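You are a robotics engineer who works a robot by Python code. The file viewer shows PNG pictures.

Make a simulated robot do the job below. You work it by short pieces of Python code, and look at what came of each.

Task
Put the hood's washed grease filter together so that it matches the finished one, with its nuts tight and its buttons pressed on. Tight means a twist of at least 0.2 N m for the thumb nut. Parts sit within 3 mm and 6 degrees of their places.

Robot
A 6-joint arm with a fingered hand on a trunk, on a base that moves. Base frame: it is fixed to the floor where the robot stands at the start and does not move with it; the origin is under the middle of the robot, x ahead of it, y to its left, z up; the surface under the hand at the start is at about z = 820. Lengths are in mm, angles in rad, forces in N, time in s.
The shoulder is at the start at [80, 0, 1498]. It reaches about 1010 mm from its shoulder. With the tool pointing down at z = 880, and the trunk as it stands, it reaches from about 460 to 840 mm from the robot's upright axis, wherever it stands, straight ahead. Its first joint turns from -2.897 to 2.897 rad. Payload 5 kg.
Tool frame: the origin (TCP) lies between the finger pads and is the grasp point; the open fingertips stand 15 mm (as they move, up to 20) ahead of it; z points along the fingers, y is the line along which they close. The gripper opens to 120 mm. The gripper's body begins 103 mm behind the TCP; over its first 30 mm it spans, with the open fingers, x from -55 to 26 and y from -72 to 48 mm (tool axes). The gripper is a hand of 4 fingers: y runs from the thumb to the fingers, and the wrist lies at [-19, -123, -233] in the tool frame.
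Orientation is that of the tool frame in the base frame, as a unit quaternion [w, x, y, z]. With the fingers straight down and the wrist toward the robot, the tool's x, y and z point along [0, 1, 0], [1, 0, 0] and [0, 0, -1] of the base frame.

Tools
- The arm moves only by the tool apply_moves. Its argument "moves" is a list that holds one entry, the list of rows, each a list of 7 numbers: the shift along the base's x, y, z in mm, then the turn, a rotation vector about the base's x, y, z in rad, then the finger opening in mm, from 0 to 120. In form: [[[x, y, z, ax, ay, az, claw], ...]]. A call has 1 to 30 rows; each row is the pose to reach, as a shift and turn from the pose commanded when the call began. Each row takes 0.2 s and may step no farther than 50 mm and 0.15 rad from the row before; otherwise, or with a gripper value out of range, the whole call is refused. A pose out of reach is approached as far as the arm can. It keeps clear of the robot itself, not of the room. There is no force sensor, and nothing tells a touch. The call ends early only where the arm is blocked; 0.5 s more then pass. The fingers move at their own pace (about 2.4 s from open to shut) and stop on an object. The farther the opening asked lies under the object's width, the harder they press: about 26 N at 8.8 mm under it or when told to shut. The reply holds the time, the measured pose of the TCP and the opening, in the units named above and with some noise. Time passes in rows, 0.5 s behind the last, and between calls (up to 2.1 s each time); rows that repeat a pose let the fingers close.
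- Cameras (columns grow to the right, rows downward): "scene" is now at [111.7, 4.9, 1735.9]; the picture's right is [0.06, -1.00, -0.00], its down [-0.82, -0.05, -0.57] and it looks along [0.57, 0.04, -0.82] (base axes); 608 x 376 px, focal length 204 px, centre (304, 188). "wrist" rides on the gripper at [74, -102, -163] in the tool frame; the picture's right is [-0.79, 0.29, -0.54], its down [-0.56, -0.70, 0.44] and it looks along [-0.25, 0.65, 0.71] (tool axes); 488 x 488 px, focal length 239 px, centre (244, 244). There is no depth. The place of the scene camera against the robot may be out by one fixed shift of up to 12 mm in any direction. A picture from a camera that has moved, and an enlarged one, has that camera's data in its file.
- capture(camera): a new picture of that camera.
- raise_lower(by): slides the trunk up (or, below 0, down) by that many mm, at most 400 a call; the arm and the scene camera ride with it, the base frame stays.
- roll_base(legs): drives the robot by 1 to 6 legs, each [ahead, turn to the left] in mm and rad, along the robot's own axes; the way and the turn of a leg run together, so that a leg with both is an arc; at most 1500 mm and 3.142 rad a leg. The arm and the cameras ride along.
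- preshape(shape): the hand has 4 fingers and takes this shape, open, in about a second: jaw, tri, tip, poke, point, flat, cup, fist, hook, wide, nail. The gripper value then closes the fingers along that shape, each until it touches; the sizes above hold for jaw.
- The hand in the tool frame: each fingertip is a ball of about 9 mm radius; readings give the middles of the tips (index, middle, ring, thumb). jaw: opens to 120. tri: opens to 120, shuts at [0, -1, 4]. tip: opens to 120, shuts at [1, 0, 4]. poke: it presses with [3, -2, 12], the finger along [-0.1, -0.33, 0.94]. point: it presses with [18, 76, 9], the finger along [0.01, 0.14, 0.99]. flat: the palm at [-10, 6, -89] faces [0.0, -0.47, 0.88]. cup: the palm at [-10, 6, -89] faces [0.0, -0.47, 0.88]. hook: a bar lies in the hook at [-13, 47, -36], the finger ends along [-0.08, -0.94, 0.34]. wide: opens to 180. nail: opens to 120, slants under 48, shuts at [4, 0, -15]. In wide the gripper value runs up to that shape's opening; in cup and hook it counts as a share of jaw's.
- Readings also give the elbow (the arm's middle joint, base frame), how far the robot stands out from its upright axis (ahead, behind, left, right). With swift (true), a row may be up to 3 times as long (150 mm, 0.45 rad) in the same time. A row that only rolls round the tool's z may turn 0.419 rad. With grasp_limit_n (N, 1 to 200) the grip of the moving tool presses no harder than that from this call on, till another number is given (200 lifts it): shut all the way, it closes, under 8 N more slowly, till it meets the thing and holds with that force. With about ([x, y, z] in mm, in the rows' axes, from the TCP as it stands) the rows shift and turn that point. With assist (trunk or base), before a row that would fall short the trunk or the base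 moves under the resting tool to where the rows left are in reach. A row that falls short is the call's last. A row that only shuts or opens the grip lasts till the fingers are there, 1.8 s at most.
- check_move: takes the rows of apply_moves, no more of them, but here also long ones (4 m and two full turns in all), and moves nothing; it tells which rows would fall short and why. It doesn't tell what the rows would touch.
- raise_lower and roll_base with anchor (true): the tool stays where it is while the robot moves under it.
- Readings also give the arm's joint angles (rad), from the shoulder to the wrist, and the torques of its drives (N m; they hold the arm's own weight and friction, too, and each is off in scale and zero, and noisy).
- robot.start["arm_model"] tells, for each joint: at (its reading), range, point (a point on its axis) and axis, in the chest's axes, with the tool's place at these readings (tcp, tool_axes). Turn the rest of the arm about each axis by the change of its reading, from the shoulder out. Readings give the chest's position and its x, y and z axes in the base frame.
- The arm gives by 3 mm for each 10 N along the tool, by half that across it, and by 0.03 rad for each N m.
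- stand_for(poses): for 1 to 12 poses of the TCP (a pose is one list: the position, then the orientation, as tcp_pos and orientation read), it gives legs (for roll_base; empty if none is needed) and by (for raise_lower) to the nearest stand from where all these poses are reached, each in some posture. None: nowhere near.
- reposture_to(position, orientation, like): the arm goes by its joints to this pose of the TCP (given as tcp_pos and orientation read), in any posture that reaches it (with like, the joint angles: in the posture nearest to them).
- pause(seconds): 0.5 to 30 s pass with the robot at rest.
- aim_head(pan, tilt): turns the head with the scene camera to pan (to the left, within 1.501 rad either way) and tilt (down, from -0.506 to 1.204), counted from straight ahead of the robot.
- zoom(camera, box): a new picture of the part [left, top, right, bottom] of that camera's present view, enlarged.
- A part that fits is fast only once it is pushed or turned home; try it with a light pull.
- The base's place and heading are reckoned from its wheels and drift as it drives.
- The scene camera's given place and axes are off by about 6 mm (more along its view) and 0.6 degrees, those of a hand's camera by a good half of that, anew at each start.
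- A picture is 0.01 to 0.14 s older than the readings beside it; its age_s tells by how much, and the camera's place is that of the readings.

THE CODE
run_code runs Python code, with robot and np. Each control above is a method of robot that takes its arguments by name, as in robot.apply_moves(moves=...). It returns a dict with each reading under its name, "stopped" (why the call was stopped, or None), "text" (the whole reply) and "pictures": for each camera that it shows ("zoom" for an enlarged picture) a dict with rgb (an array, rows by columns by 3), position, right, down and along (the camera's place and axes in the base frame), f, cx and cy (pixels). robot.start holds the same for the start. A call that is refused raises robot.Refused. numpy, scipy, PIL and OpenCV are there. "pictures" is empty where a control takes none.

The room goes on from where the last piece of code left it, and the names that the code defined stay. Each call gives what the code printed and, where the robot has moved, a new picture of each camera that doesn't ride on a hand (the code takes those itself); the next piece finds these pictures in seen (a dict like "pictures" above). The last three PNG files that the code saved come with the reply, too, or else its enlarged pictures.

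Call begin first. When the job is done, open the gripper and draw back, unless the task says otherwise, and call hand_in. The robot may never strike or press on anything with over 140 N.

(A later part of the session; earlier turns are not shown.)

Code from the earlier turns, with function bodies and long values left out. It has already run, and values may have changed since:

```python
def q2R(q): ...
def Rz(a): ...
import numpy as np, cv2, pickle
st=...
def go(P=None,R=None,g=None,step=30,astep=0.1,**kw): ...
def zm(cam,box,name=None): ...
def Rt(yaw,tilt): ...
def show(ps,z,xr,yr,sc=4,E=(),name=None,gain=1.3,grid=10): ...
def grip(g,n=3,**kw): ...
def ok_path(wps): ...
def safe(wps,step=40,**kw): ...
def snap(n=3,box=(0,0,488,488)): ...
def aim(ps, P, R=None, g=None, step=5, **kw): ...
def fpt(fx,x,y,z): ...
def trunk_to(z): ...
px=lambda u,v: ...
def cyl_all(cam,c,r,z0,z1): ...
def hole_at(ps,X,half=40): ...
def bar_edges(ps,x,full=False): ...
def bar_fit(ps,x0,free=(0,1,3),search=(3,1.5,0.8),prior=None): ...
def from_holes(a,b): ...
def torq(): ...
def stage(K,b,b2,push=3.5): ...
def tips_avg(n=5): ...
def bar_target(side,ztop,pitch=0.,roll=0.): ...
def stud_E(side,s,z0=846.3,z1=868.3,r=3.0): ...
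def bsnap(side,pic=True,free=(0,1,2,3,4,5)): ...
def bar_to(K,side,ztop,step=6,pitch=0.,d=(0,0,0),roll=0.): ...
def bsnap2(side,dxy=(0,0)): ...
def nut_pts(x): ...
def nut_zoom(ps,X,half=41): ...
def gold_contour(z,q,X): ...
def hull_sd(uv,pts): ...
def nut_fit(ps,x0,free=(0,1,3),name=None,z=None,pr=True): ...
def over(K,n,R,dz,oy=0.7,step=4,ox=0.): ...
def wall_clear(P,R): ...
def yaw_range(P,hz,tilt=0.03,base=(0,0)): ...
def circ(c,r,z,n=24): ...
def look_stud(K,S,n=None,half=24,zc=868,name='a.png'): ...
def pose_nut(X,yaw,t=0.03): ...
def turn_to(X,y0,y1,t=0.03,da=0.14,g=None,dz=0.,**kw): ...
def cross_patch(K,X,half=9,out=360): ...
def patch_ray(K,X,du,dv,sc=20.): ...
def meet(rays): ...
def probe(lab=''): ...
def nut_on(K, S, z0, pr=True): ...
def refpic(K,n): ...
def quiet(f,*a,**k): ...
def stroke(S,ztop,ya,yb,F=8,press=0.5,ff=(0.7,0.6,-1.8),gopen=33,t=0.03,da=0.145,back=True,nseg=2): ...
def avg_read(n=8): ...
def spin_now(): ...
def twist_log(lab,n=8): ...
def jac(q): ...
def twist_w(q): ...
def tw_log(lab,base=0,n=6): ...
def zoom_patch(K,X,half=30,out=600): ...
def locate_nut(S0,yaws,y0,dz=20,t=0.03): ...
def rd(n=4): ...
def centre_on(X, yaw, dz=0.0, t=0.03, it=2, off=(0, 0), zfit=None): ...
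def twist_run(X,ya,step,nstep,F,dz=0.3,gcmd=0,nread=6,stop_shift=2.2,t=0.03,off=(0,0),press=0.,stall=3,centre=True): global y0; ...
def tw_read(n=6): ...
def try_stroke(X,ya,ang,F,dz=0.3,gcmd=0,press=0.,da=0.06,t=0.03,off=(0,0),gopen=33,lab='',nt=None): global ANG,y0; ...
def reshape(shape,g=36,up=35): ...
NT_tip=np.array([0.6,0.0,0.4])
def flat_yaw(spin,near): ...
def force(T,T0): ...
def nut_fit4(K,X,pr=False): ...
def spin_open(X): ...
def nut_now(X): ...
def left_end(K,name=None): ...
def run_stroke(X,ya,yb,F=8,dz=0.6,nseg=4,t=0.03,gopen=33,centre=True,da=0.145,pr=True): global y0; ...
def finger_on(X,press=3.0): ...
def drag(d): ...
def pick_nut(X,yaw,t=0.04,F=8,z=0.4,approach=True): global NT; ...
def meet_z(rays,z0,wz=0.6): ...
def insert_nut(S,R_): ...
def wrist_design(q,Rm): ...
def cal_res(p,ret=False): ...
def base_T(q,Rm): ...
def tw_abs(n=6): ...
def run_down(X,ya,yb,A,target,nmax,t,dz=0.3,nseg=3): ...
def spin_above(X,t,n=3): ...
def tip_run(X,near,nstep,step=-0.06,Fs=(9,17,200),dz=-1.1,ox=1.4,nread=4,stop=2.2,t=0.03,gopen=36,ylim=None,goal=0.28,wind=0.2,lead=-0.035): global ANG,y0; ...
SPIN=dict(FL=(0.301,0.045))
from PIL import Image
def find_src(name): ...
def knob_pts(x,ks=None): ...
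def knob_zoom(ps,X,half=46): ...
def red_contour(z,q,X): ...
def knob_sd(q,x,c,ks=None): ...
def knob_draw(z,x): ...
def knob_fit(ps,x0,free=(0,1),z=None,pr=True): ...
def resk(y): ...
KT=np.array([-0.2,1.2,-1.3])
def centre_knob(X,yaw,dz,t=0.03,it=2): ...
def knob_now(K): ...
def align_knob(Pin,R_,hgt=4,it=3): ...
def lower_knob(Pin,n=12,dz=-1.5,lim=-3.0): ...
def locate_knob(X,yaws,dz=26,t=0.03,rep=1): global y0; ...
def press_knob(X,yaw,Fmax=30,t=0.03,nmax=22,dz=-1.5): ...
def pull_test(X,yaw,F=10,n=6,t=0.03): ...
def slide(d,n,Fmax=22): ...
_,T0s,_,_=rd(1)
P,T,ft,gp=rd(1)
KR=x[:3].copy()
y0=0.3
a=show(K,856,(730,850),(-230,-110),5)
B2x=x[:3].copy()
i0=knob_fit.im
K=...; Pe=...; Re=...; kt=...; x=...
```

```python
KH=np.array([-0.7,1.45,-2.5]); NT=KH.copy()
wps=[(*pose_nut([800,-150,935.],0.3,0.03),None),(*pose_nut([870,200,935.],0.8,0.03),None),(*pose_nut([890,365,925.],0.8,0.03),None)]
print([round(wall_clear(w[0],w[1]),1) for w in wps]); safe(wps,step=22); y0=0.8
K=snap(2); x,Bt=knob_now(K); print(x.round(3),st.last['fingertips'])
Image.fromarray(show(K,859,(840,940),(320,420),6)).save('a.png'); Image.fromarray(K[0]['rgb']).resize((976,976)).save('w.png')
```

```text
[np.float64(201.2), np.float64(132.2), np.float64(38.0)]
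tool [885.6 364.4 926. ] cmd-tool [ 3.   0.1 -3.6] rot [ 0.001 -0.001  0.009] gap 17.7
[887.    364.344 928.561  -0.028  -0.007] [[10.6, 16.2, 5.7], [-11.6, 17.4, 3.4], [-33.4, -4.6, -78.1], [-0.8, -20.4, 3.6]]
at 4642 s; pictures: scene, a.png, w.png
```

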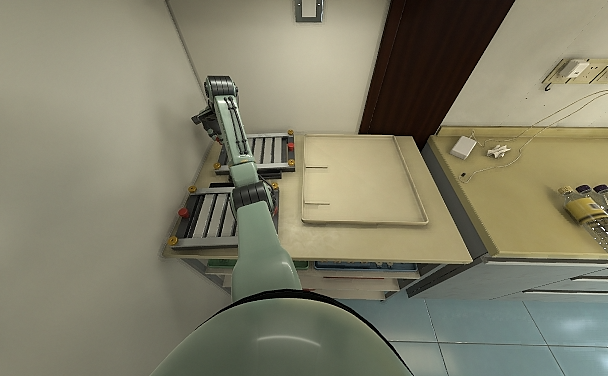

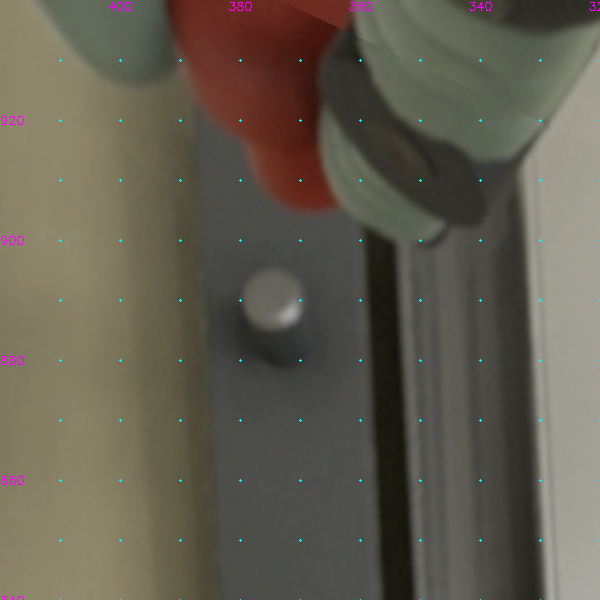

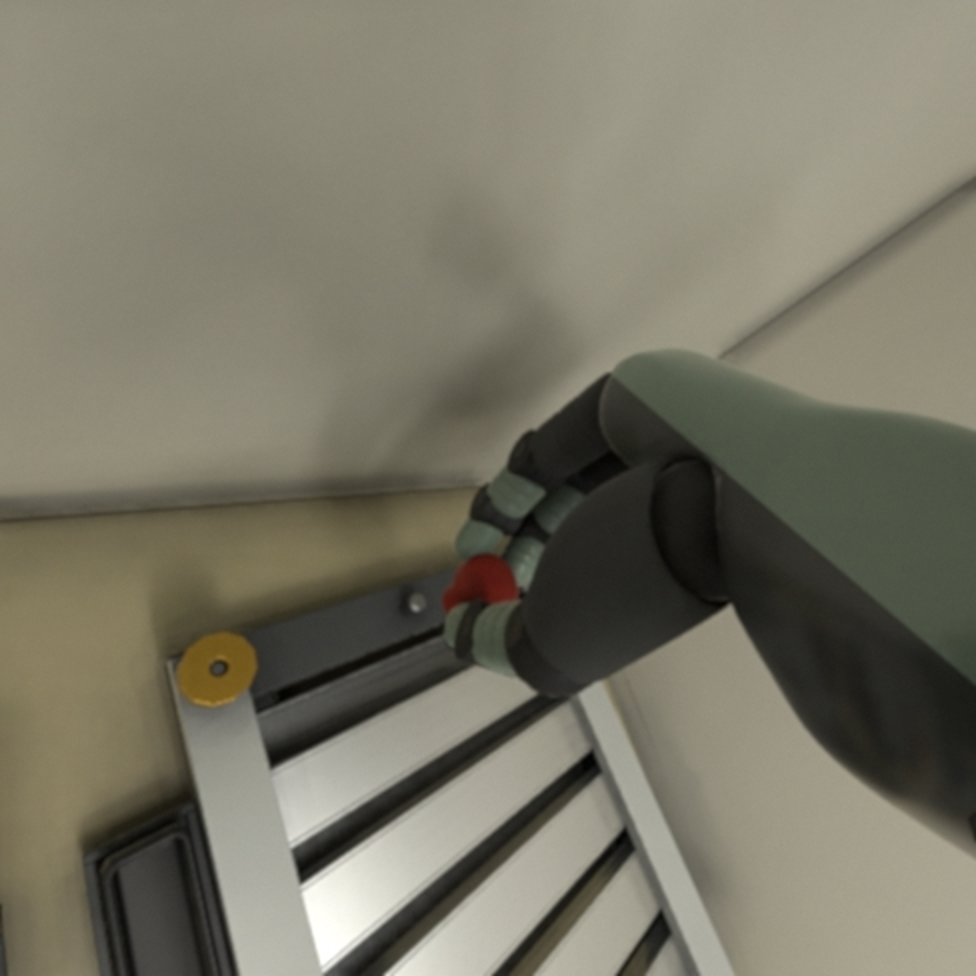

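```python
PLx=np.array([890.3,374.4,859.0])
print([round(wall_clear(*pose_nut([*PLx[:2],912.],yw,0.03)),1) for yw in (0.4,0.8,1.2,1.4)])
safe([(*pose_nut([PLx[0]+2,PLx[1],910.],0.8,0.03),None)],step=8)
KP=[];ims=[]
for yw in (1.35,0.4,0.8):
    turn_to(np.array([PLx[0]+2,PLx[1],910.]),y0,yw,da=0.1); y0=yw
    K=snap(2); Kz=[K[0],knob_zoom(K,PLx+[0,0,12],half=41)]; KP.append(Kz); ims.append(cross_patch(Kz,PLx,half=9,out=360))
Image.fromarray(np.hstack(ims)).save('a.png')
```

```text
[np.float64(26.1), np.float64(28.6), np.float64(27.5), np.float64(30.2)]
tool [889.3 372.4 910.1] cmd-tool [ 2.1  0.7 -2.6] rot [0.001 0.003 0.003] gap 17.8
tool [888.8 374.3 910.7] cmd-tool [ 2.   0.2 -3.3] rot [0.001 0.003 0.008] gap 18.4
tool [889.1 374.7 910.3] cmd-tool [ 1.8 -0.8 -2.9] rot [-0.001 -0.     0.007] gap 18.4
at 4650 s; pictures: scene, a.png
```

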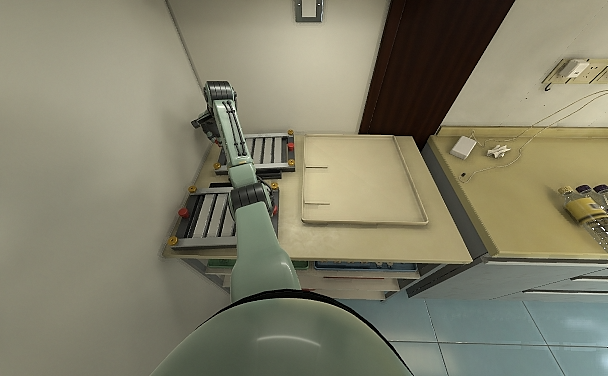

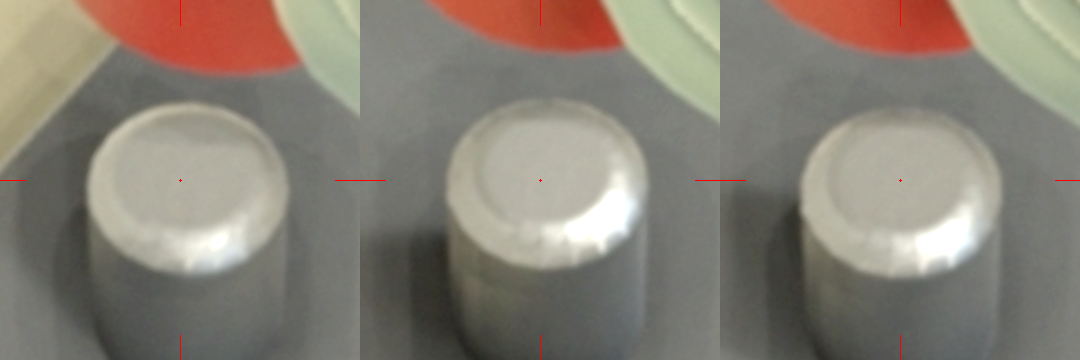

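```python
rays=[patch_ray(K_,PLx,du,dv) for K_,(du,dv) in zip(KP,[(8,-7),(8,-11),(2,-2)])]
print(meet(rays)); PLt,e=meet_z(rays,859.2); print(PLt,e); R_=Rt(0.8,0.03)
K=align_knob(PLt,R_,hgt=3.5,it=3)
```

```text
(array([890.359, 374.103, 859.634]), [0.19, 0.16, 0.32])
[890.547 374.144 859.288] [0.18, 0.25, 0.3]
  offset [  0.2   0.1 -20.1] tilt [-0.019  0.013]
  offset [-0.3  1.3  1. ] tilt [-0.016  0.012]
  offset [1.3 1.1 0.1] tilt [-0.015  0.014]
  offset [ 0.3 -1.2  1.1] tilt [-0.004  0.026]
at 4655 s; pictures: scene, a.png
```

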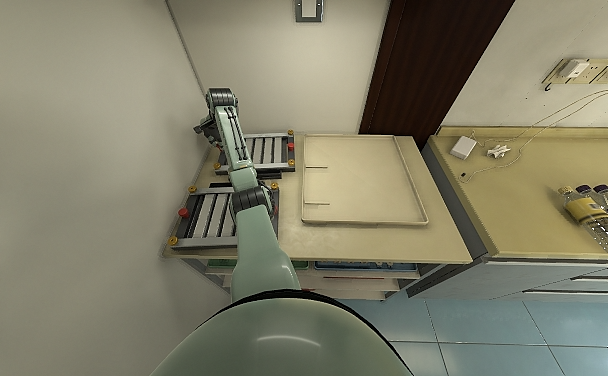

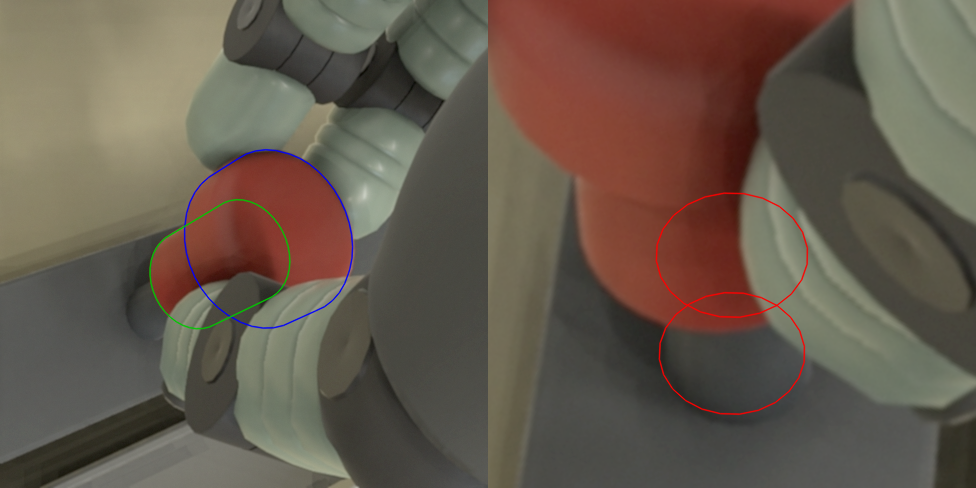

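```python
go(st.P+[0.3,-0.9,0],step=2,quiet=True)
K=quiet(snap,n=2); x,Bt=knob_now(K); print('offset',(PLt-Bt).round(1))
K=lower_knob(PLt,n=15,lim=-3.0)
```

```text
offset [-0.8 -0.6 -4.2]
  bottom above pin top 2.3  push 0.3 F [ 0.1  0.4 -0.5] xy [1.1 1.1] thumb [ -0.8 -20.4   3.6]
  bottom above pin top 0.6  push 0.5 F [-0.3 -0.2  0.3] xy [1.7 0.7] thumb [  1.4 -20.8   3.1]
  bottom above pin top -0.5  push 0.1 F [ 0.1  0.2 -0.2] xy [0.6 1.1] thumb [  0.1 -20.7   2.5]
  bottom above pin top -1.7  push -0.2 F [-0.4 -0.4  0.4] xy [1.8 0.8] thumb [  0.1 -20.7   2.5]
  bottom above pin top -3.0  push -0.4 F [0.2 0.  0.3] xy [0.5 0. ] thumb [  0.1 -20.7   2.5]
  bottom above pin top -6.2  push 1.2 F [ 0.4  0.8 -0.5] xy [1.3 1.5] thumb [  0.1 -20.7   2.5]
  bottom above pin top -7.1  push 0.7 F [ 0.5  0.7 -0.5] xy [-0.5 -0.2] thumb [ -0.9 -20.    3.6]
  bottom above pin top -7.4  push -0.5 F [ 0.2  0.6 -0. ] xy [0.3 0. ] thumb [ -0.9 -20.    3.6]
  bottom above pin top -10.5  push 1.1 F [ 1.2 -0.3 -0.1] xy [0.1 0.1] thumb [  0.  -21.    3.5]
  bottom above pin top -10.1  push -0.8 F [ 2.6 -0.1  0. ] xy [1.  1.1] thumb [  0.  -21.    3.5]
  bottom above pin top -12.9  push 0.5 F [ 1.   0.2 -0.7] xy [ 2.2 -0.3] thumb [  0.  -21.    3.5]
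  bottom above pin top -14.2  push 0.3 F [ 2.3 -0.3 -0. ] xy [0.9 1.4] thumb [  0.  -21.    3.5]
  bottom above pin top -14.2  push -1.2 F [ 3.4 -0.7 -2.8] xy [0.8 1.4] thumb [ -0.2 -20.8   3.7]
  bottom above pin top -14.5  push -2.4 F [ 1.8  0.3 -5.4] xy [0.6 1.6] thumb [ -0.2 -20.8   3.7]
knob [891.365 374.709 875.52   -0.004   0.016] bottom-pin [  0.3   0.5 -13.8]
at 4681 s; pictures: scene, a.png
```

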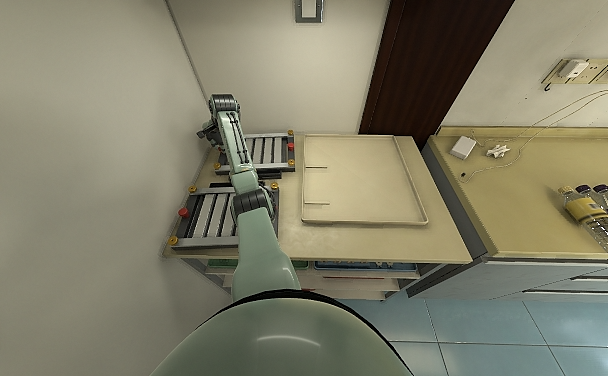

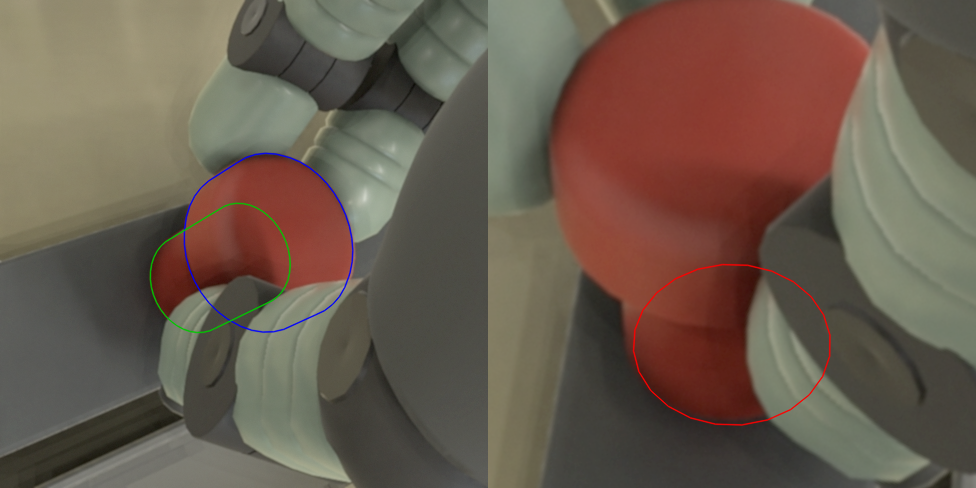

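```python
quiet(grip,38); go(st.P+[0,0,26],step=8,quiet=True); NT=KT.copy()
K=snap(2); x=knob_fit(K,[891,374.5,875.3]); KL=x[:3].copy()
safe([(*pose_nut([885,320,930.],0.8,0.03),None)],step=20)
r=robot.preshape(shape='poke'); st.g=120; st.last=r; grip(0,grasp_limit_n=200)
tp=np.array(st.last['fingertips'][0]); R_=Rt(0.8,0.03); Pp=KL+[0,0,30]-R_@tp; print(wall_clear(Pp,R_))
safe([(Pp,R_,None)],step=20)
L=press_knob(KL,0.8,Fmax=30)
```

```text
tool [890.6 374.7 895.9] cmd-tool [ 1.5  0.  -2.7] rot [0.    0.001 0.008] gap 38.0
knob [891.22 374.12 875.3 ] [0. 0.] inl 139 / 256
gap 0.1 tips [3.9, 1.7, 4.7] [8.3, -4.3, -47.6] tcp [882.1, 319.3, 930.1]
32.270015023534086
  tip above top 2.0 xy [ 0.2 -0.6] push -0.5 F [-0.1 -0.2  1. ] tip [3.9 1.7 4.7]
  tip above top 2.3 xy [-0.   0.7] push -2.3 F [-0.4 -0.1  0.3] tip [3.9 1.7 4.7]
  tip above top -0.4 xy [-1.2 -0.7] push 0.1 F [-0.5 -0.2 -0.1] tip [ 3.8 -0.2  3.4]
  tip above top 0.4 xy [0.1 0.6] push -2.5 F [ 1.4  0.2 -4.2] tip [4.  2.1 3.8]
  tip above top 1.1 xy [-1.4 -1.3] push -3.7 F [-1.4 -1.1 -4.7] tip [ 4.3 -1.5  2.6]
  tip above top 2.1 xy [-9.5 -6.1] push -2.5 F [-1.  -0.7 -2.7] tip [ 6.3 -9.4 -1.4]
at 4706 s; pictures: scene, a.png
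```

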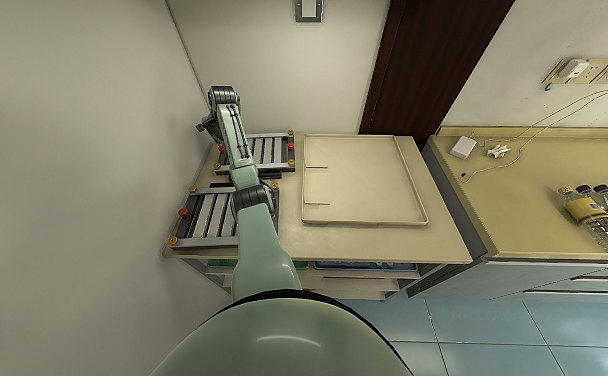

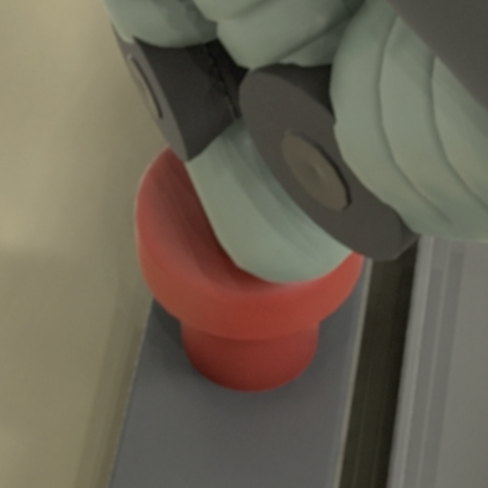

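```python
P,T,ft,gp=rd(1); print(ft[0])
grip(10); grip(0,grasp_limit_n=200)
def press_knob(X,R_,Fmax=30,nmax=22,dz=-1.5):
    tp=np.array(st.last['fingertips'][0])
    for i in range(2):
        K=quiet(snap,n=1); aim(K,X+[0,0,9+4]-R_@tp,R_,step=5)
    K=quiet(snap,n=1); Pe,Re=K[0]['tool']; P0,T0,ft,_=rd(4); d0=(st.P-P0)[2]; Ps=st.P.copy(); c0=Pe-P0; L=[]
    for k in range(nmax):
        go(st.P+[0,0,dz],step=1,quiet=True); P,T,ft,_=rd(1); F=force(T,T0); Rm=q2R(st.last['orientation']); b=P+Rm@ft[0]-X-[0,0,9]
        print('  tip above top %.1f xy'%b[2],b[:2].round(1),'push %.1f'%((st.P-P)[2]-d0),'F',F.round(1),'tip',ft[0].round(1)); L.append((b[2],F[2]))
        if F[2]<-Fmax or np.hypot(*b[:2])>6 or (st.P-P)[2]-d0<-21: break
    K=quiet(snap,n=1); im=zoom_patch(K,X-[0,0,10],half=30,out=488)
    go(Ps+[0,0,2],step=3,quiet=True); Image.fromarray(im).save('a.png'); return L
R_=Rz(0.8)@Rt(0,0.14); print((R_@[-0.1,-0.33,0.94]).round(2))
tp=np.array(st.last['fingertips'][0]); Pp=KL+[0,0,20]-R_@tp; print(wall_clear(Pp,R_),ok_path([(Pp,R_,None),(Pp-[0,0,30],R_,None)]))
safe([(Pp,R_,None)],step=5)
L=press_knob(KL,R_,Fmax=30)
```

```text
[4.1 0.8 3.8]
gap 0.1 tips [4.1, 0.8, 3.8] [8.0, -4.5, -49.1] tcp [892.3, 369.7, 893.6]
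gap 0.1 tips [4.1, 0.8, 3.8] [8.0, -4.5, -49.1] tcp [892.3, 369.7, 893.6]
[-0.06 -0.21 -0.98]
40.760776467248206 []
  tip above top 3.8 xy [ 2.3 -1.1] push -2.5 F [ 0.2  0.3 -0.7] tip [4.1 0.8 3.8]
  tip above top 0.7 xy [ 1.1 -0.3] push -0.9 F [ 0.2  0.1 -0.2] tip [4.1 0.8 3.8]
  tip above top 0.7 xy [ 1.3 -1.3] push -2.0 F [-0.4 -0.3 -0.4] tip [4.3 0.5 3.4]
  tip above top -0.1 xy [ 1.8 -1.9] push -3.7 F [ 0.2 -0.  -2.7] tip [3.5 0.7 4.4]
  tip above top 0.2 xy [ 1.9 -1.8] push -5.5 F [ 1.3  0.4 -6.4] tip [3.5 0.7 4.4]
  tip above top 0.2 xy [ 2.3 -1.5] push -6.9 F [ 1.6 -0.4 -7.5] tip [3.5 0.7 4.4]
  tip above top 0.2 xy [ 2.2 -1.6] push -8.4 F [  2.   -0.3 -10.2] tip [3.5 0.7 4.4]
  tip above top 0.1 xy [ 2.1 -1.7] push -9.9 F [  1.2   0.2 -12.1] tip [3.5 0.7 4.4]
  tip above top 0.1 xy [ 2.1 -1.7] push -11.3 F [  1.5  -0.8 -14.5] tip [3.5 0.7 4.4]
  tip above top 0.5 xy [ 2.3 -2.2] push -12.7 F [  1.5  -0.5 -15.8] tip [3.1 0.1 3.8]
  tip above top 1.0 xy [ 1.9 -0.6] push -14.3 F [  2.    0.4 -17.6] tip [4.4 1.7 3.6]
  tip above top 0.1 xy [ 3.1 -1.2] push -15.2 F [  0.2  -0.5 -19. ] tip [3.8 0.9 3.8]
  tip above top -0.3 xy [ 2.4 -1.3] push -16.3 F [  1.3  -0.6 -21.2] tip [3.8 0.9 3.8]
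  tip above top -0.1 xy [ 2.1 -1.5] push -18.0 F [  0.3  -0.8 -24. ] tip [3.8 0.9 3.8]
  tip above top -0.3 xy [ 0.9 -1.3] push -19.0 F [  1.2  -0.2 -24.1] tip [ 4.4 -0.2  3.3]
  tip above top 1.3 xy [ 2.5 -1.4] push -21.5 F [  1.9  -0.  -28. ] tip [4.2 1.4 3. ]
at 4740 s; pictures: scene, a.png
```

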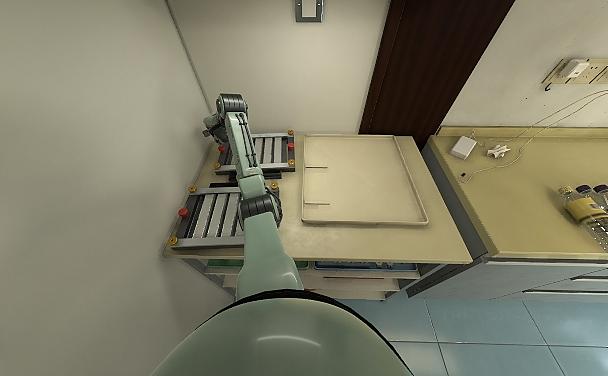

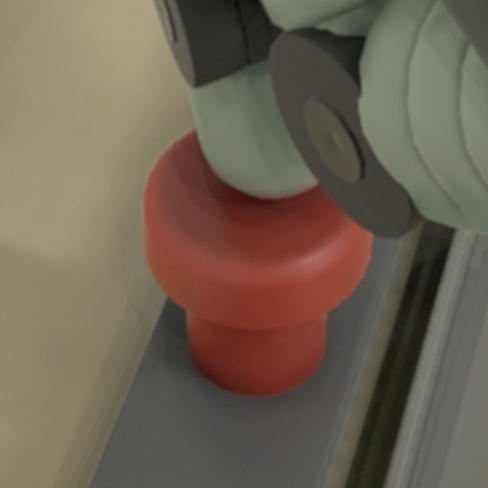

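```python
go(st.P+[0,0,25],step=10,quiet=True)
safe([(*pose_nut([885,310,935.],0.8,0.03),None)],step=20); y0=0.8
r=robot.preshape(shape='tri'); st.g=120; st.last=r; quiet(grip,38)
safe([(*pose_nut(KL+[0,0,30],0.8,0.03),None)],step=20)
pull_test(KL,0.8,F=10,n=6)
```

```text
knob [891.4 373.7] err [  1.5  -0.6 -24. ]
  knob [891.1 373.8] err [-0.   0.   2.1]
  knob [891.1 373.8] err [-0.   0.1 -8.4]
  knob [891.1 374.1] err [ 0.6 -0.2  0.7]
  knob [890.7 373.8] err [-0.3 -0.3 -0.4]
knob [889.47 373.57 876.65] [0. 0.] inl 163 / 275
  cmd up 1.2  hand up 0.4 F [ 1.8 -0.9  2.1] gap 19.4
  cmd up 2.4  hand up 1.2 F [ 1.5 -0.3  4.7] gap 19.2
knob [889.16 372.95 876.72] [0. 0.] inl 161 / 274
at 4760 s; pictures: scene, a.png
```

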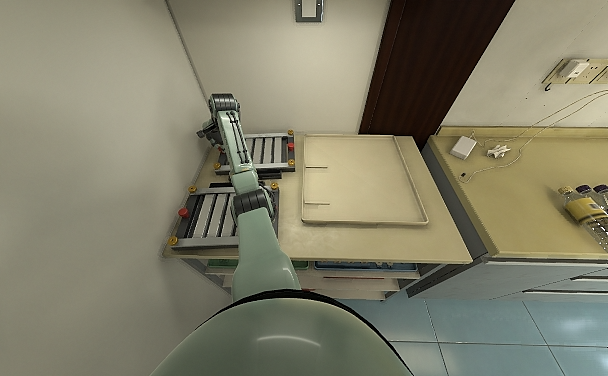

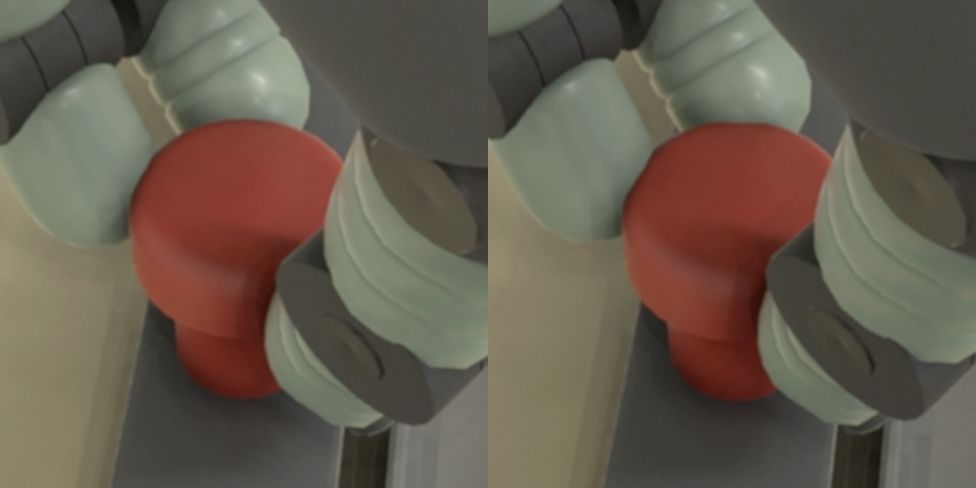

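```python
quiet(grip,38); go(st.P+[0,0,30],step=8,quiet=True)
K=snap(2); x=knob_fit(K,KL); KL=x[:3].copy(); print(SPIN)
safe([(*pose_nut([885,310,935.],0.8,0.03),None),(*pose_nut([920,150,935.],0.0,0.03),None)],step=25); y0=0.0
r=robot.preshape(shape='tip'); st.g=120; st.last=r; quiet(grip,36); NT=NT_tip.copy()
cF=(KL+KR)/2; yF=np.arctan2(KR[0]-KL[0],KL[1]-KR[1]); FX=np.array([cF[0],cF[1],yF]); print(FX)
FRx=fpt(FX,97.3,-145.55,870.6); FLx=fpt(FX,97.3,145.55,870.6); NRx=fpt(FX,-97.3,-145.55,870.6); NLx=fpt(FX,-97.3,145.55,870.6); print(FRx,FLx,NRx,NLx)
for hz in (1160,1195): print(hz,'FR',yaw_range(FRx,hz,0.045),'FL',yaw_range(FLx,hz,0.045))
Pp,R_=pose_nut(FRx+[0,0,30],-0.1,0.045); print(wall_clear(Pp,R_))
safe([(Pp+[-10,0,15],R_,None),(Pp,R_,None)],step=15); y0=-0.1
s=spin_above(FRx,0.045); print(s,FRx); Image.fromarray(nut_fit.im).save('a.png')
```

```text
tool [891.  374.2 904.3] cmd-tool [ 1.4 -1.6 -2. ] rot [0.006 0.002 0.007] gap 39.4
knob [891.03 374.21 875.3 ] [0. 0.] inl 146 / 249
{'FL': (0.301, 0.045)}
[897.521 227.79    0.044]
[1001.174   86.693  870.6  ] [988.277 377.507 870.6  ] [806.765  78.072 870.6  ] [793.868 368.886 870.6  ]
1160 FR [(-1.0, 0.2)] FL [(0.3, 0.5)]
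1195 FR [(-1.0, 0.2)] FL [(0.3, 0.5)]
19.090569285867332
0.50643228716574 [1001.465   87.763  870.6  ]
at 4774 s; pictures: scene, a.png
```

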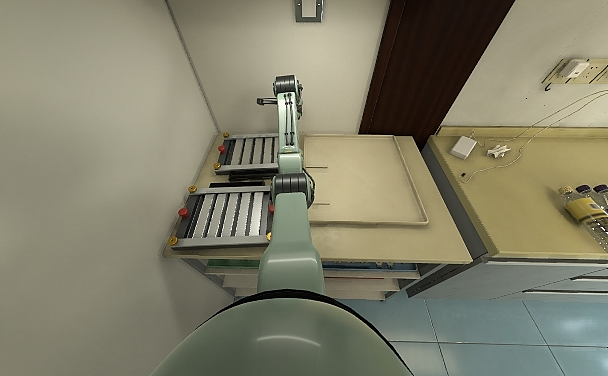

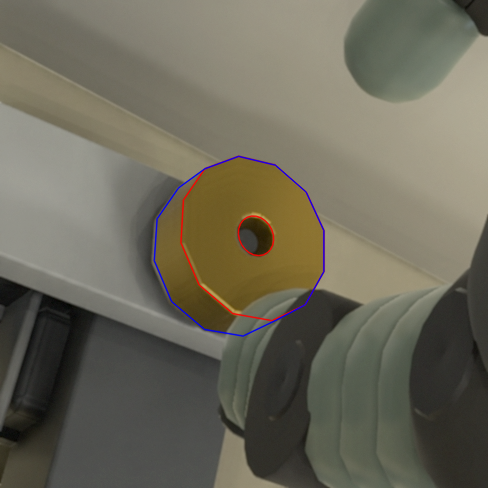

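```python
print(flat_yaw(s,-0.2),[round(wall_clear(*pose_nut(FRx,yw,0.045)),1) for yw in (0.2,0,-0.3,-0.6,-0.8,-0.9)]); ANG=0
d,L=tip_run(FRx,-0.2,8,t=0.045,ylim=-0.8,ox=1.2,goal=0.26,wind=0.19)
```

```text
-0.2789658762317082 [np.float64(11.0), np.float64(19.5), np.float64(17.0), np.float64(16.3), np.float64(18.3), np.float64(20.0)]
start yaw -0.316 spin 0.504 (near view 0.506 ) in tool [ 1.7  0.2 -1. ] ok
 0.00 nut  0.000 twist -0.003 F [ 0.  -2.3  0.7] in tool [1.4 0.1] off line 0.2 tips x 2.2 0.2
 0.00 nut  0.001 twist -0.026 F [ 0.2 -3.5 -0.6] in tool [ 1.6 -0.1] off line 0.8 tips x 2.0 -0.4
 0.00 nut -0.007 twist -0.039 F [ 0.2 -3.8 -0.5] in tool [ 1.9 -0.1] off line 0.6 tips x 1.8 0.8
-0.06 nut -0.017 twist  0.023 F [ 1.4 -1.6  2.3] in tool [ 1.7 -0.5] off line 0.3 tips x 2.7 0.0
-0.12 nut -0.026 twist  0.099 F [ 1.  -2.5  0.7] in tool [ 2.  -0.3] off line -0.2 tips x 2.7 1.6
-0.18 nut -0.089 twist  0.213 F [ 0.4 -2.8  0.3] in tool [ 2.7 -1. ] off line 0.7 tips x 3.1 1.0
-0.24 nut -0.146 twist  0.252 F [ 2.4 -2.8  0.4] in tool [ 3.5 -0.9] off line 0.4 tips x 4.2 2.0
-0.30 nut -0.296 twist  0.254 F [ 2.4 -1.6  0.4] in tool [ 2.1 -0.7] off line -1.1 tips x 2.5 3.8
-0.36 nut -0.315 twist  0.069 F [ 0.3 -1.7 -0.7] in tool [ 2.7 -1. ] off line -0.4 tips x 4.0 2.2
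-0.42 nut -0.315 twist  0.112 F [-1.  -2.6 -0.7] in tool [1.5 0. ] off line -0.4 tips x 3.2 0.6
-0.48 nut -0.312 twist  0.182 F [-1.3 -0.1 -1.3] in tool [ 1.9 -0.6] off line -0.3 tips x 3.8 0.6
ended by steps | d -0.289 ANG -0.289 spin 0.215 zero 0.003 nut at [1002.4   86.8]
at 4827 s; pictures: scene, a.png
```

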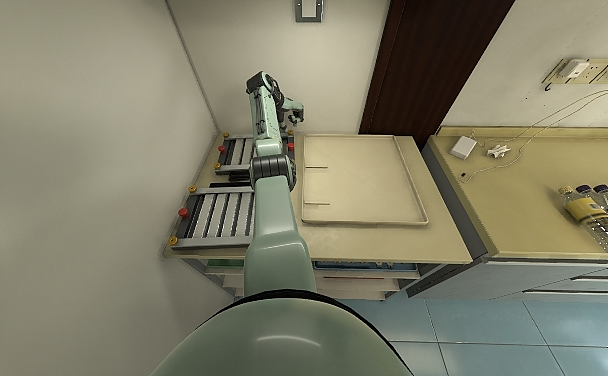

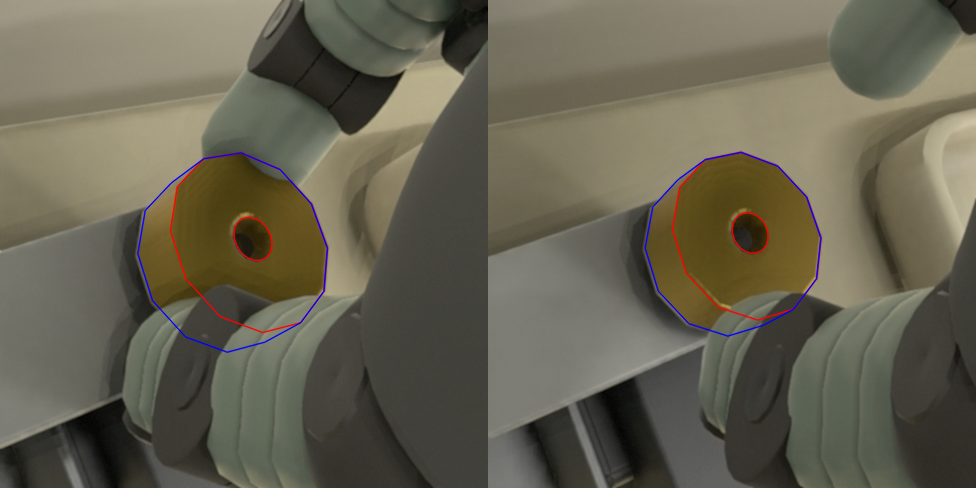

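```python
print(flat_yaw(0.215,-0.1))
d,L=tip_run(FRx,-0.1,7,t=0.045,ylim=-0.8,ox=1.1,goal=0.27,wind=0.19)
```

```text
-0.04679938779914938
start yaw -0.08 spin 0.217 (near view 0.219 ) in tool [ 2.1 -0.3 -1.4] ok
 0.00 nut  0.000 twist -0.056 F [ 0.1 -1.9 -1. ] in tool [ 2.1 -0.8] off line 1.2 tips x 1.8 0.0
 0.00 nut -0.002 twist -0.086 F [ 0.  -2.4 -0.9] in tool [ 1.9 -0.5] off line 0.7 tips x 2.4 0.0
ended by on a corner | d 0.008 ANG -0.281 spin 0.225 zero 0.023 nut at [1001.6   87.5]
at 4849 s; pictures: scene, a.png
```

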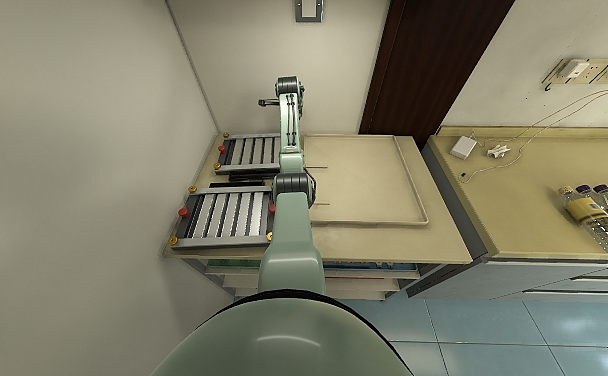

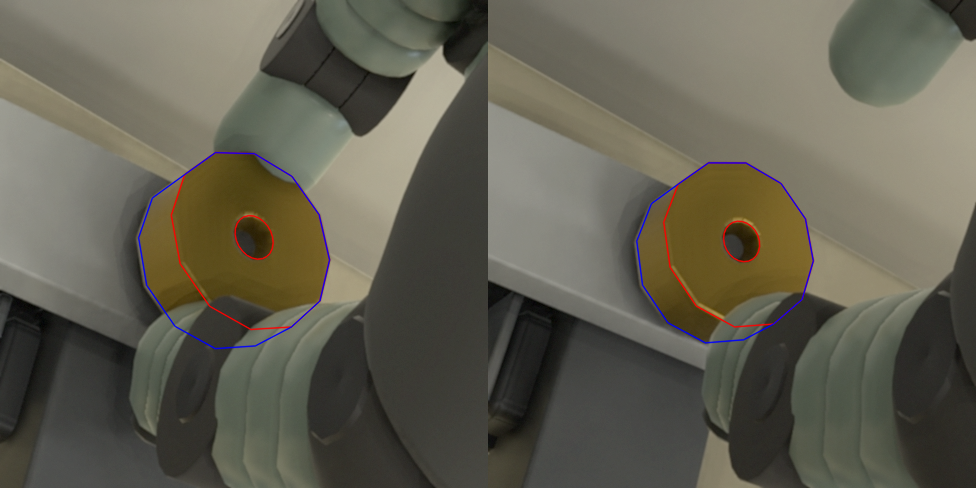

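```python
d,L=tip_run(FRx,-0.1,7,t=0.045,ylim=-0.8,ox=1.0,goal=0.27,wind=0.19,lead=-0.065)
```

```text
start yaw -0.103 spin 0.223 (near view 0.216 ) in tool [ 2.  -0.1 -0.7] ok
 0.00 nut  0.000 twist  0.048 F [ 0.7 -2.1 -0.4] in tool [ 2.2 -0.7] off line 1.1 tips x 1.7 0.4
 0.00 nut -0.000 twist -0.050 F [ 0.6 -2.3 -0.2] in tool [ 2.3 -0.9] off line 1.3 tips x 1.7 0.4
 0.00 nut  0.003 twist  0.073 F [ 1.7 -0.6 -0. ] in tool [ 2.6 -0.6] off line 0.3 tips x 3.6 1.0
-0.06 nut -0.004 twist  0.027 F [ 0.4  0.5 -1.9] in tool [ 2.7 -0.9] off line 0.5 tips x 3.6 0.9
SLIPPED OFF
at 4886 s; pictures: scene, a.png
```

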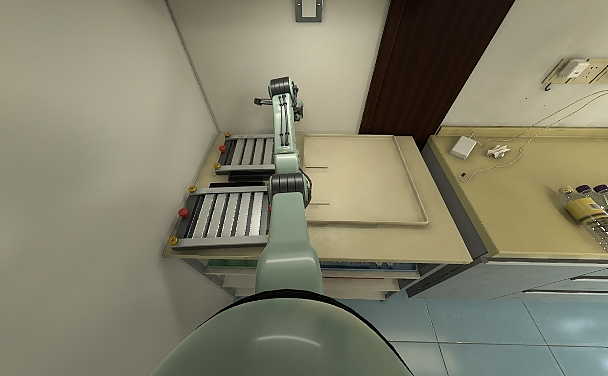

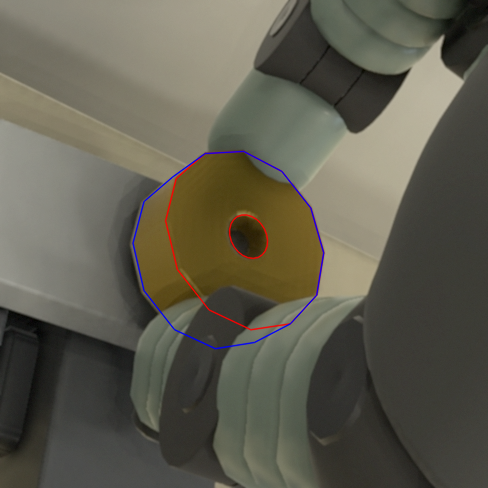

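```python
K=snap(2); n=nut_fit(K,[*FRx,0,0,0]); FRx[:2]=n[:2]; s=spin_above(FRx,0.045); print(s,FRx,y0)
Image.fromarray(nut_fit.im).save('a.png'); K=snap(3); x=knob_fit(K,KR); Image.fromarray(K[0]['rgb']).resize((976,976)).save('w.png')
```

```text
tool [1002.1   84.6  894.3] cmd-tool [ 1.3  0.  -0.7] rot [ 0.001 -0.004  0.006] gap 34.8
nut [993.71  80.06 870.6 ] [0.135 0.    0.   ] inl 127 / 238
0.1431267528991595 [994.365  79.782 870.6  ] -0.2233681130123895
tool [1002.3   84.9  899.2] cmd-tool [ 1.1 -0.2 -1.8] rot [-0.    -0.004  0.005] gap 34.8
knob [895.94  77.33 875.  ] [0. 0.] inl 140 / 390
at 4889 s; pictures: scene, a.png, w.png
```

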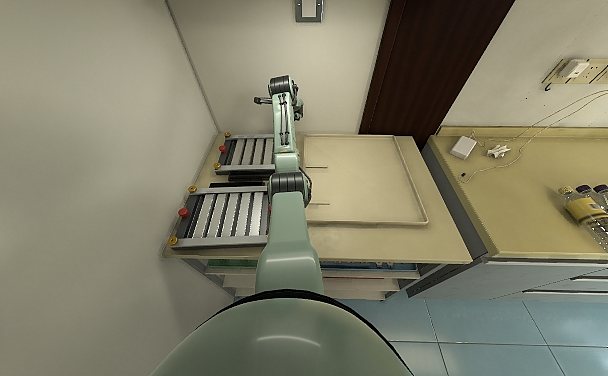

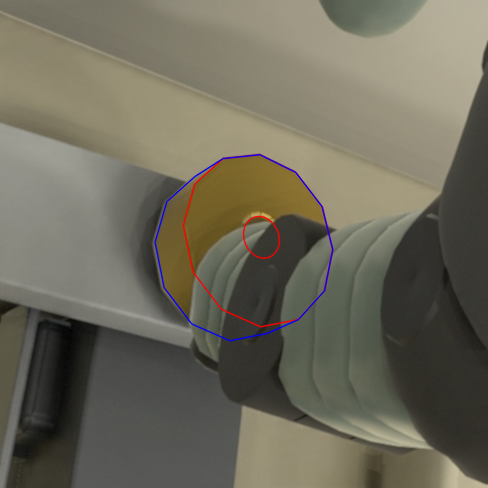

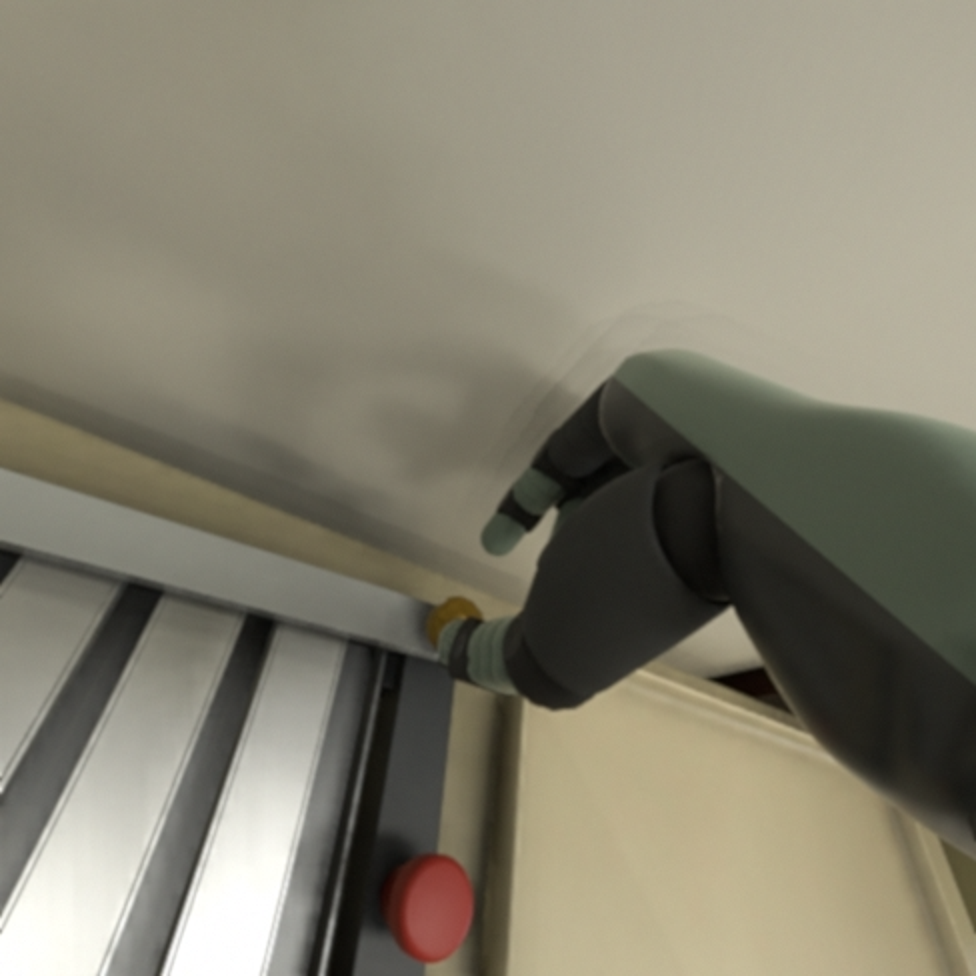

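```python
K=quiet(snap,n=1); aim(K,*pose_nut(FRx+[0,0,28],y0,0.045),step=5)
d,L=tip_run(FRx,-0.1,7,t=0.045,ylim=-0.8,ox=1.2,goal=0.27,wind=0.19)
```

```text
start yaw -0.154 spin 0.142 (near view 0.152 ) in tool [ 1.5 -0.1 -1.3] ok
 0.00 nut  0.000 twist  0.005 F [ 0.9 -0.5  0.5] in tool [1.7 0.1] off line 0.3 tips x 2.5 0.3
 0.00 nut  0.005 twist -0.011 F [ 0.5 -0.4  0. ] in tool [1.6 0.1] off line 1.1 tips x 1.0 0.0
 0.00 nut  0.004 twist -0.162 F [-0.2 -0.6 -0.2] in tool [1.5 0.1] off line 1.0 tips x 1.0 0.0
-0.06 nut -0.009 twist -0.002 F [-0.5  1.2  0.5] in tool [1.5 0.2] off line 0.4 tips x 2.3 -0.1
-0.12 nut -0.020 twist  0.163 F [-0.3  1.6  0.2] in tool [ 1.9 -0.2] off line 0.9 tips x 2.1 -0.2
-0.18 nut -0.101 twist  0.224 F [-0.4  1.2  0.2] in tool [ 2.1 -0.1] off line 0.9 tips x 1.7 0.7
-0.24 nut -0.111 twist  0.287 F [1.9 2.4 0. ] in tool [1.8 0.1] off line 0.9 tips x 1.7 0.1
-0.30 nut -0.191 twist  0.322 F [-0.2  0.7 -1.2] in tool [2.1 0.6] off line 0.8 tips x 1.7 0.9
ended by goal | d -0.165 ANG -0.445 spin 0.501 zero 0.050 nut at [993.8  79.3]
at 4931 s; pictures: scene, a.png
```

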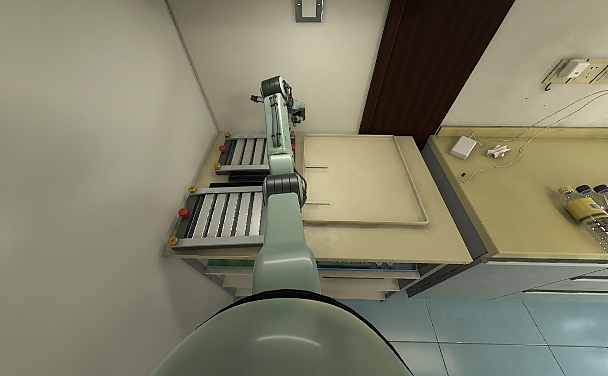

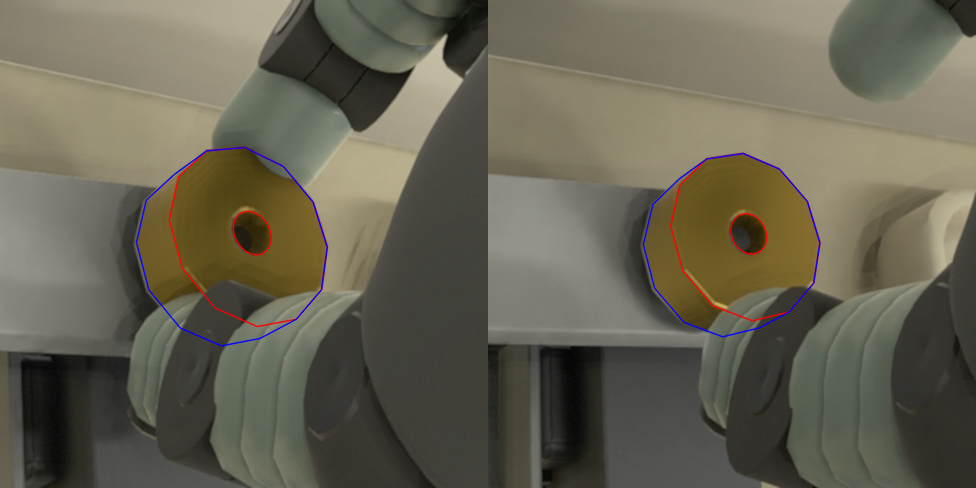

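```python
SPIN['FR']=(0.501,0.015)
go(st.P+[-10,0,35],step=12,quiet=True)
FLx=np.array([989.,371,870.6])
print([(yw,round(wall_clear(*pose_nut(FLx,yw,0.045)),1)) for yw in (0.1,0.2,0.3,0.4,0.5,0.6,0.7,0.8,0.9)])
wps=[(*pose_nut([965,150,935.],0.2,0.045),None),(*pose_nut([975,350,925.],0.4,0.045),None)]
safe(wps,step=25); y0=0.4
trunk_to(1165)
safe([(*pose_nut(FLx+[-2,-2,32],0.4,0.045),None)],step=10)
K=snap(2); n=nut_fit(K,[*FLx,0,0,0]); FLx[:2]=n[:2]; s=spin_above(FLx,0.045); print(s,FLx)
K=snap(2); Image.fromarray(np.hstack([nut_fit.im,K[0]['rgb']])).save('a.png')
print([(yw,round(wall_clear(*pose_nut(FLx,yw,0.045)),1)) for yw in (0.1,0.2,0.3,0.4,0.5,0.6,0.7,0.8,0.9)], flat_yaw(s,0.6))
```

```text
[(0.1, np.float64(-4.9)), (0.2, np.float64(6.3)), (0.3, np.float64(18.0)), (0.4, np.float64(24.8)), (0.5, np.float64(22.1)), (0.6, np.float64(20.1)), (0.7, np.float64(18.8)), (0.8, np.float64(18.2)), (0.9, np.float64(18.4))]
chest [101.5, 40.7, 1171.7] None
tool [987.6 367.9 903.6] cmd-tool [-0.4  0.5 -0.6] rot [0.    0.001 0.003] gap 35.1
nut [988.72 372.35 870.6 ] [0.269 0.    0.   ] inl 186 / 239
0.26981275256264264 [988.736 372.312 870.6  ]
tool [987.6 367.9 903.6] cmd-tool [-0.4  0.6 -0.6] rot [0.    0.001 0.003] gap 35.1
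[(0.1, np.float64(-6.2)), (0.2, np.float64(5.0)), (0.3, np.float64(16.7)), (0.4, np.float64(25.1)), (0.5, np.float64(22.4)), (0.6, np.float64(20.4)), (0.7, np.float64(19.1)), (0.8, np.float64(18.5)), (0.9, np.float64(18.7))] 0.531612140361792
at 4942 s; pictures: scene, a.png
```

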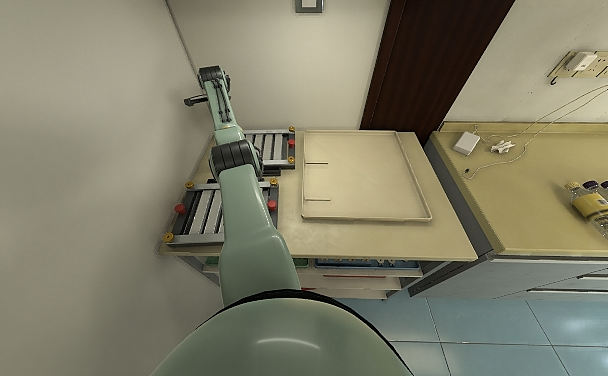

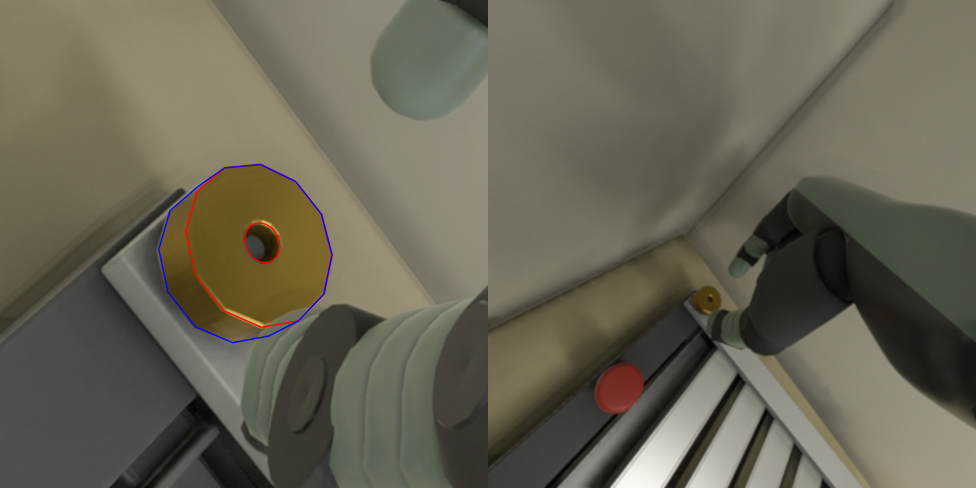

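```python
ANG=0
d,L=tip_run(FLx,0.55,5,t=0.045,ylim=0.19,ox=1.2,goal=0.26,wind=0.19)
```

```text
start yaw 0.498 spin 0.271 (near view 0.269 ) in tool [ 1.6  0.2 -0.8] ok
 0.00 nut  0.000 twist -0.008 F [ 0.3 -2.6 -0.5] in tool [ 1.6 -0.3] off line 0.6 tips x 1.9 0.0
 0.00 nut -0.003 twist -0.019 F [ 0.3 -3.  -0.1] in tool [ 1.4 -0.6] off line 0.5 tips x 1.7 0.0
SLIPPED OFF
at 4965 s; pictures: scene, a.png
```

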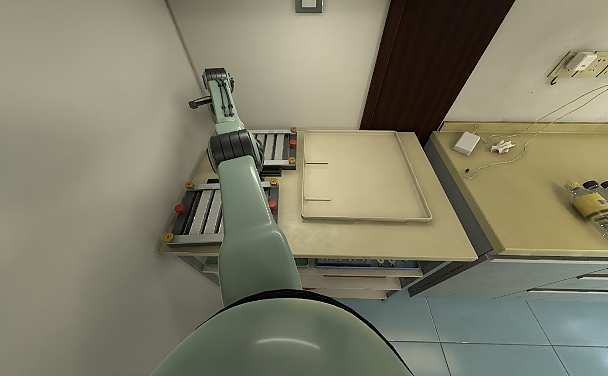

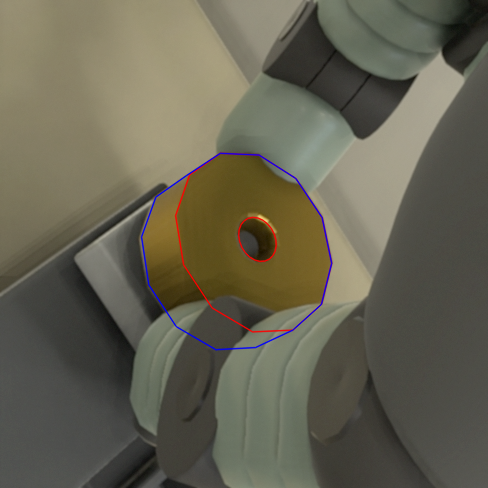

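```python
K=snap(2); n=nut_fit(K,[*FLx,0,0,0]); FLx[:2]=n[:2]; s=spin_above(FLx,0.045); print(s,FLx,y0)
K=snap(3); Image.fromarray(np.hstack([nut_fit.im,K[0]['rgb']])).save('a.png'); x=knob_fit(K,KL)
print([(yw,round(wall_clear(*pose_nut(FLx,yw,0.045)),1)) for yw in (0.1,0.2,0.3,0.4,0.5,0.6,0.7,0.8,0.9)], flat_yaw(s,0.6))
```

```text
tool [990.5 370.5 894.4] cmd-tool [-1.1  0.4 -0.6] rot [ 0.004  0.005 -0.002] gap 34.3
nut [993.08 364.14 870.6 ] [0.229 0.    0.   ] inl 149 / 237
0.24647927517223844 [992.695 363.639 870.6  ] 0.49757881614082444
tool [990.3 369.1 898.2] cmd-tool [-0.8  1.8 -0.8] rot [ 0.004  0.005 -0.001] gap 34.3
knob [895.36 363.71 875.3 ] [0. 0.] inl 159 / 378
[(0.1, np.float64(2.5)), (0.2, np.float64(13.7)), (0.3, np.float64(24.3)), (0.4, np.float64(20.9)), (0.5, np.float64(18.2)), (0.6, np.float64(16.2)), (0.7, np.float64(14.9)), (0.8, np.float64(14.3)), (0.9, np.float64(14.5))] 0.5082786629713878
at 4969 s; pictures: scene, a.png
```

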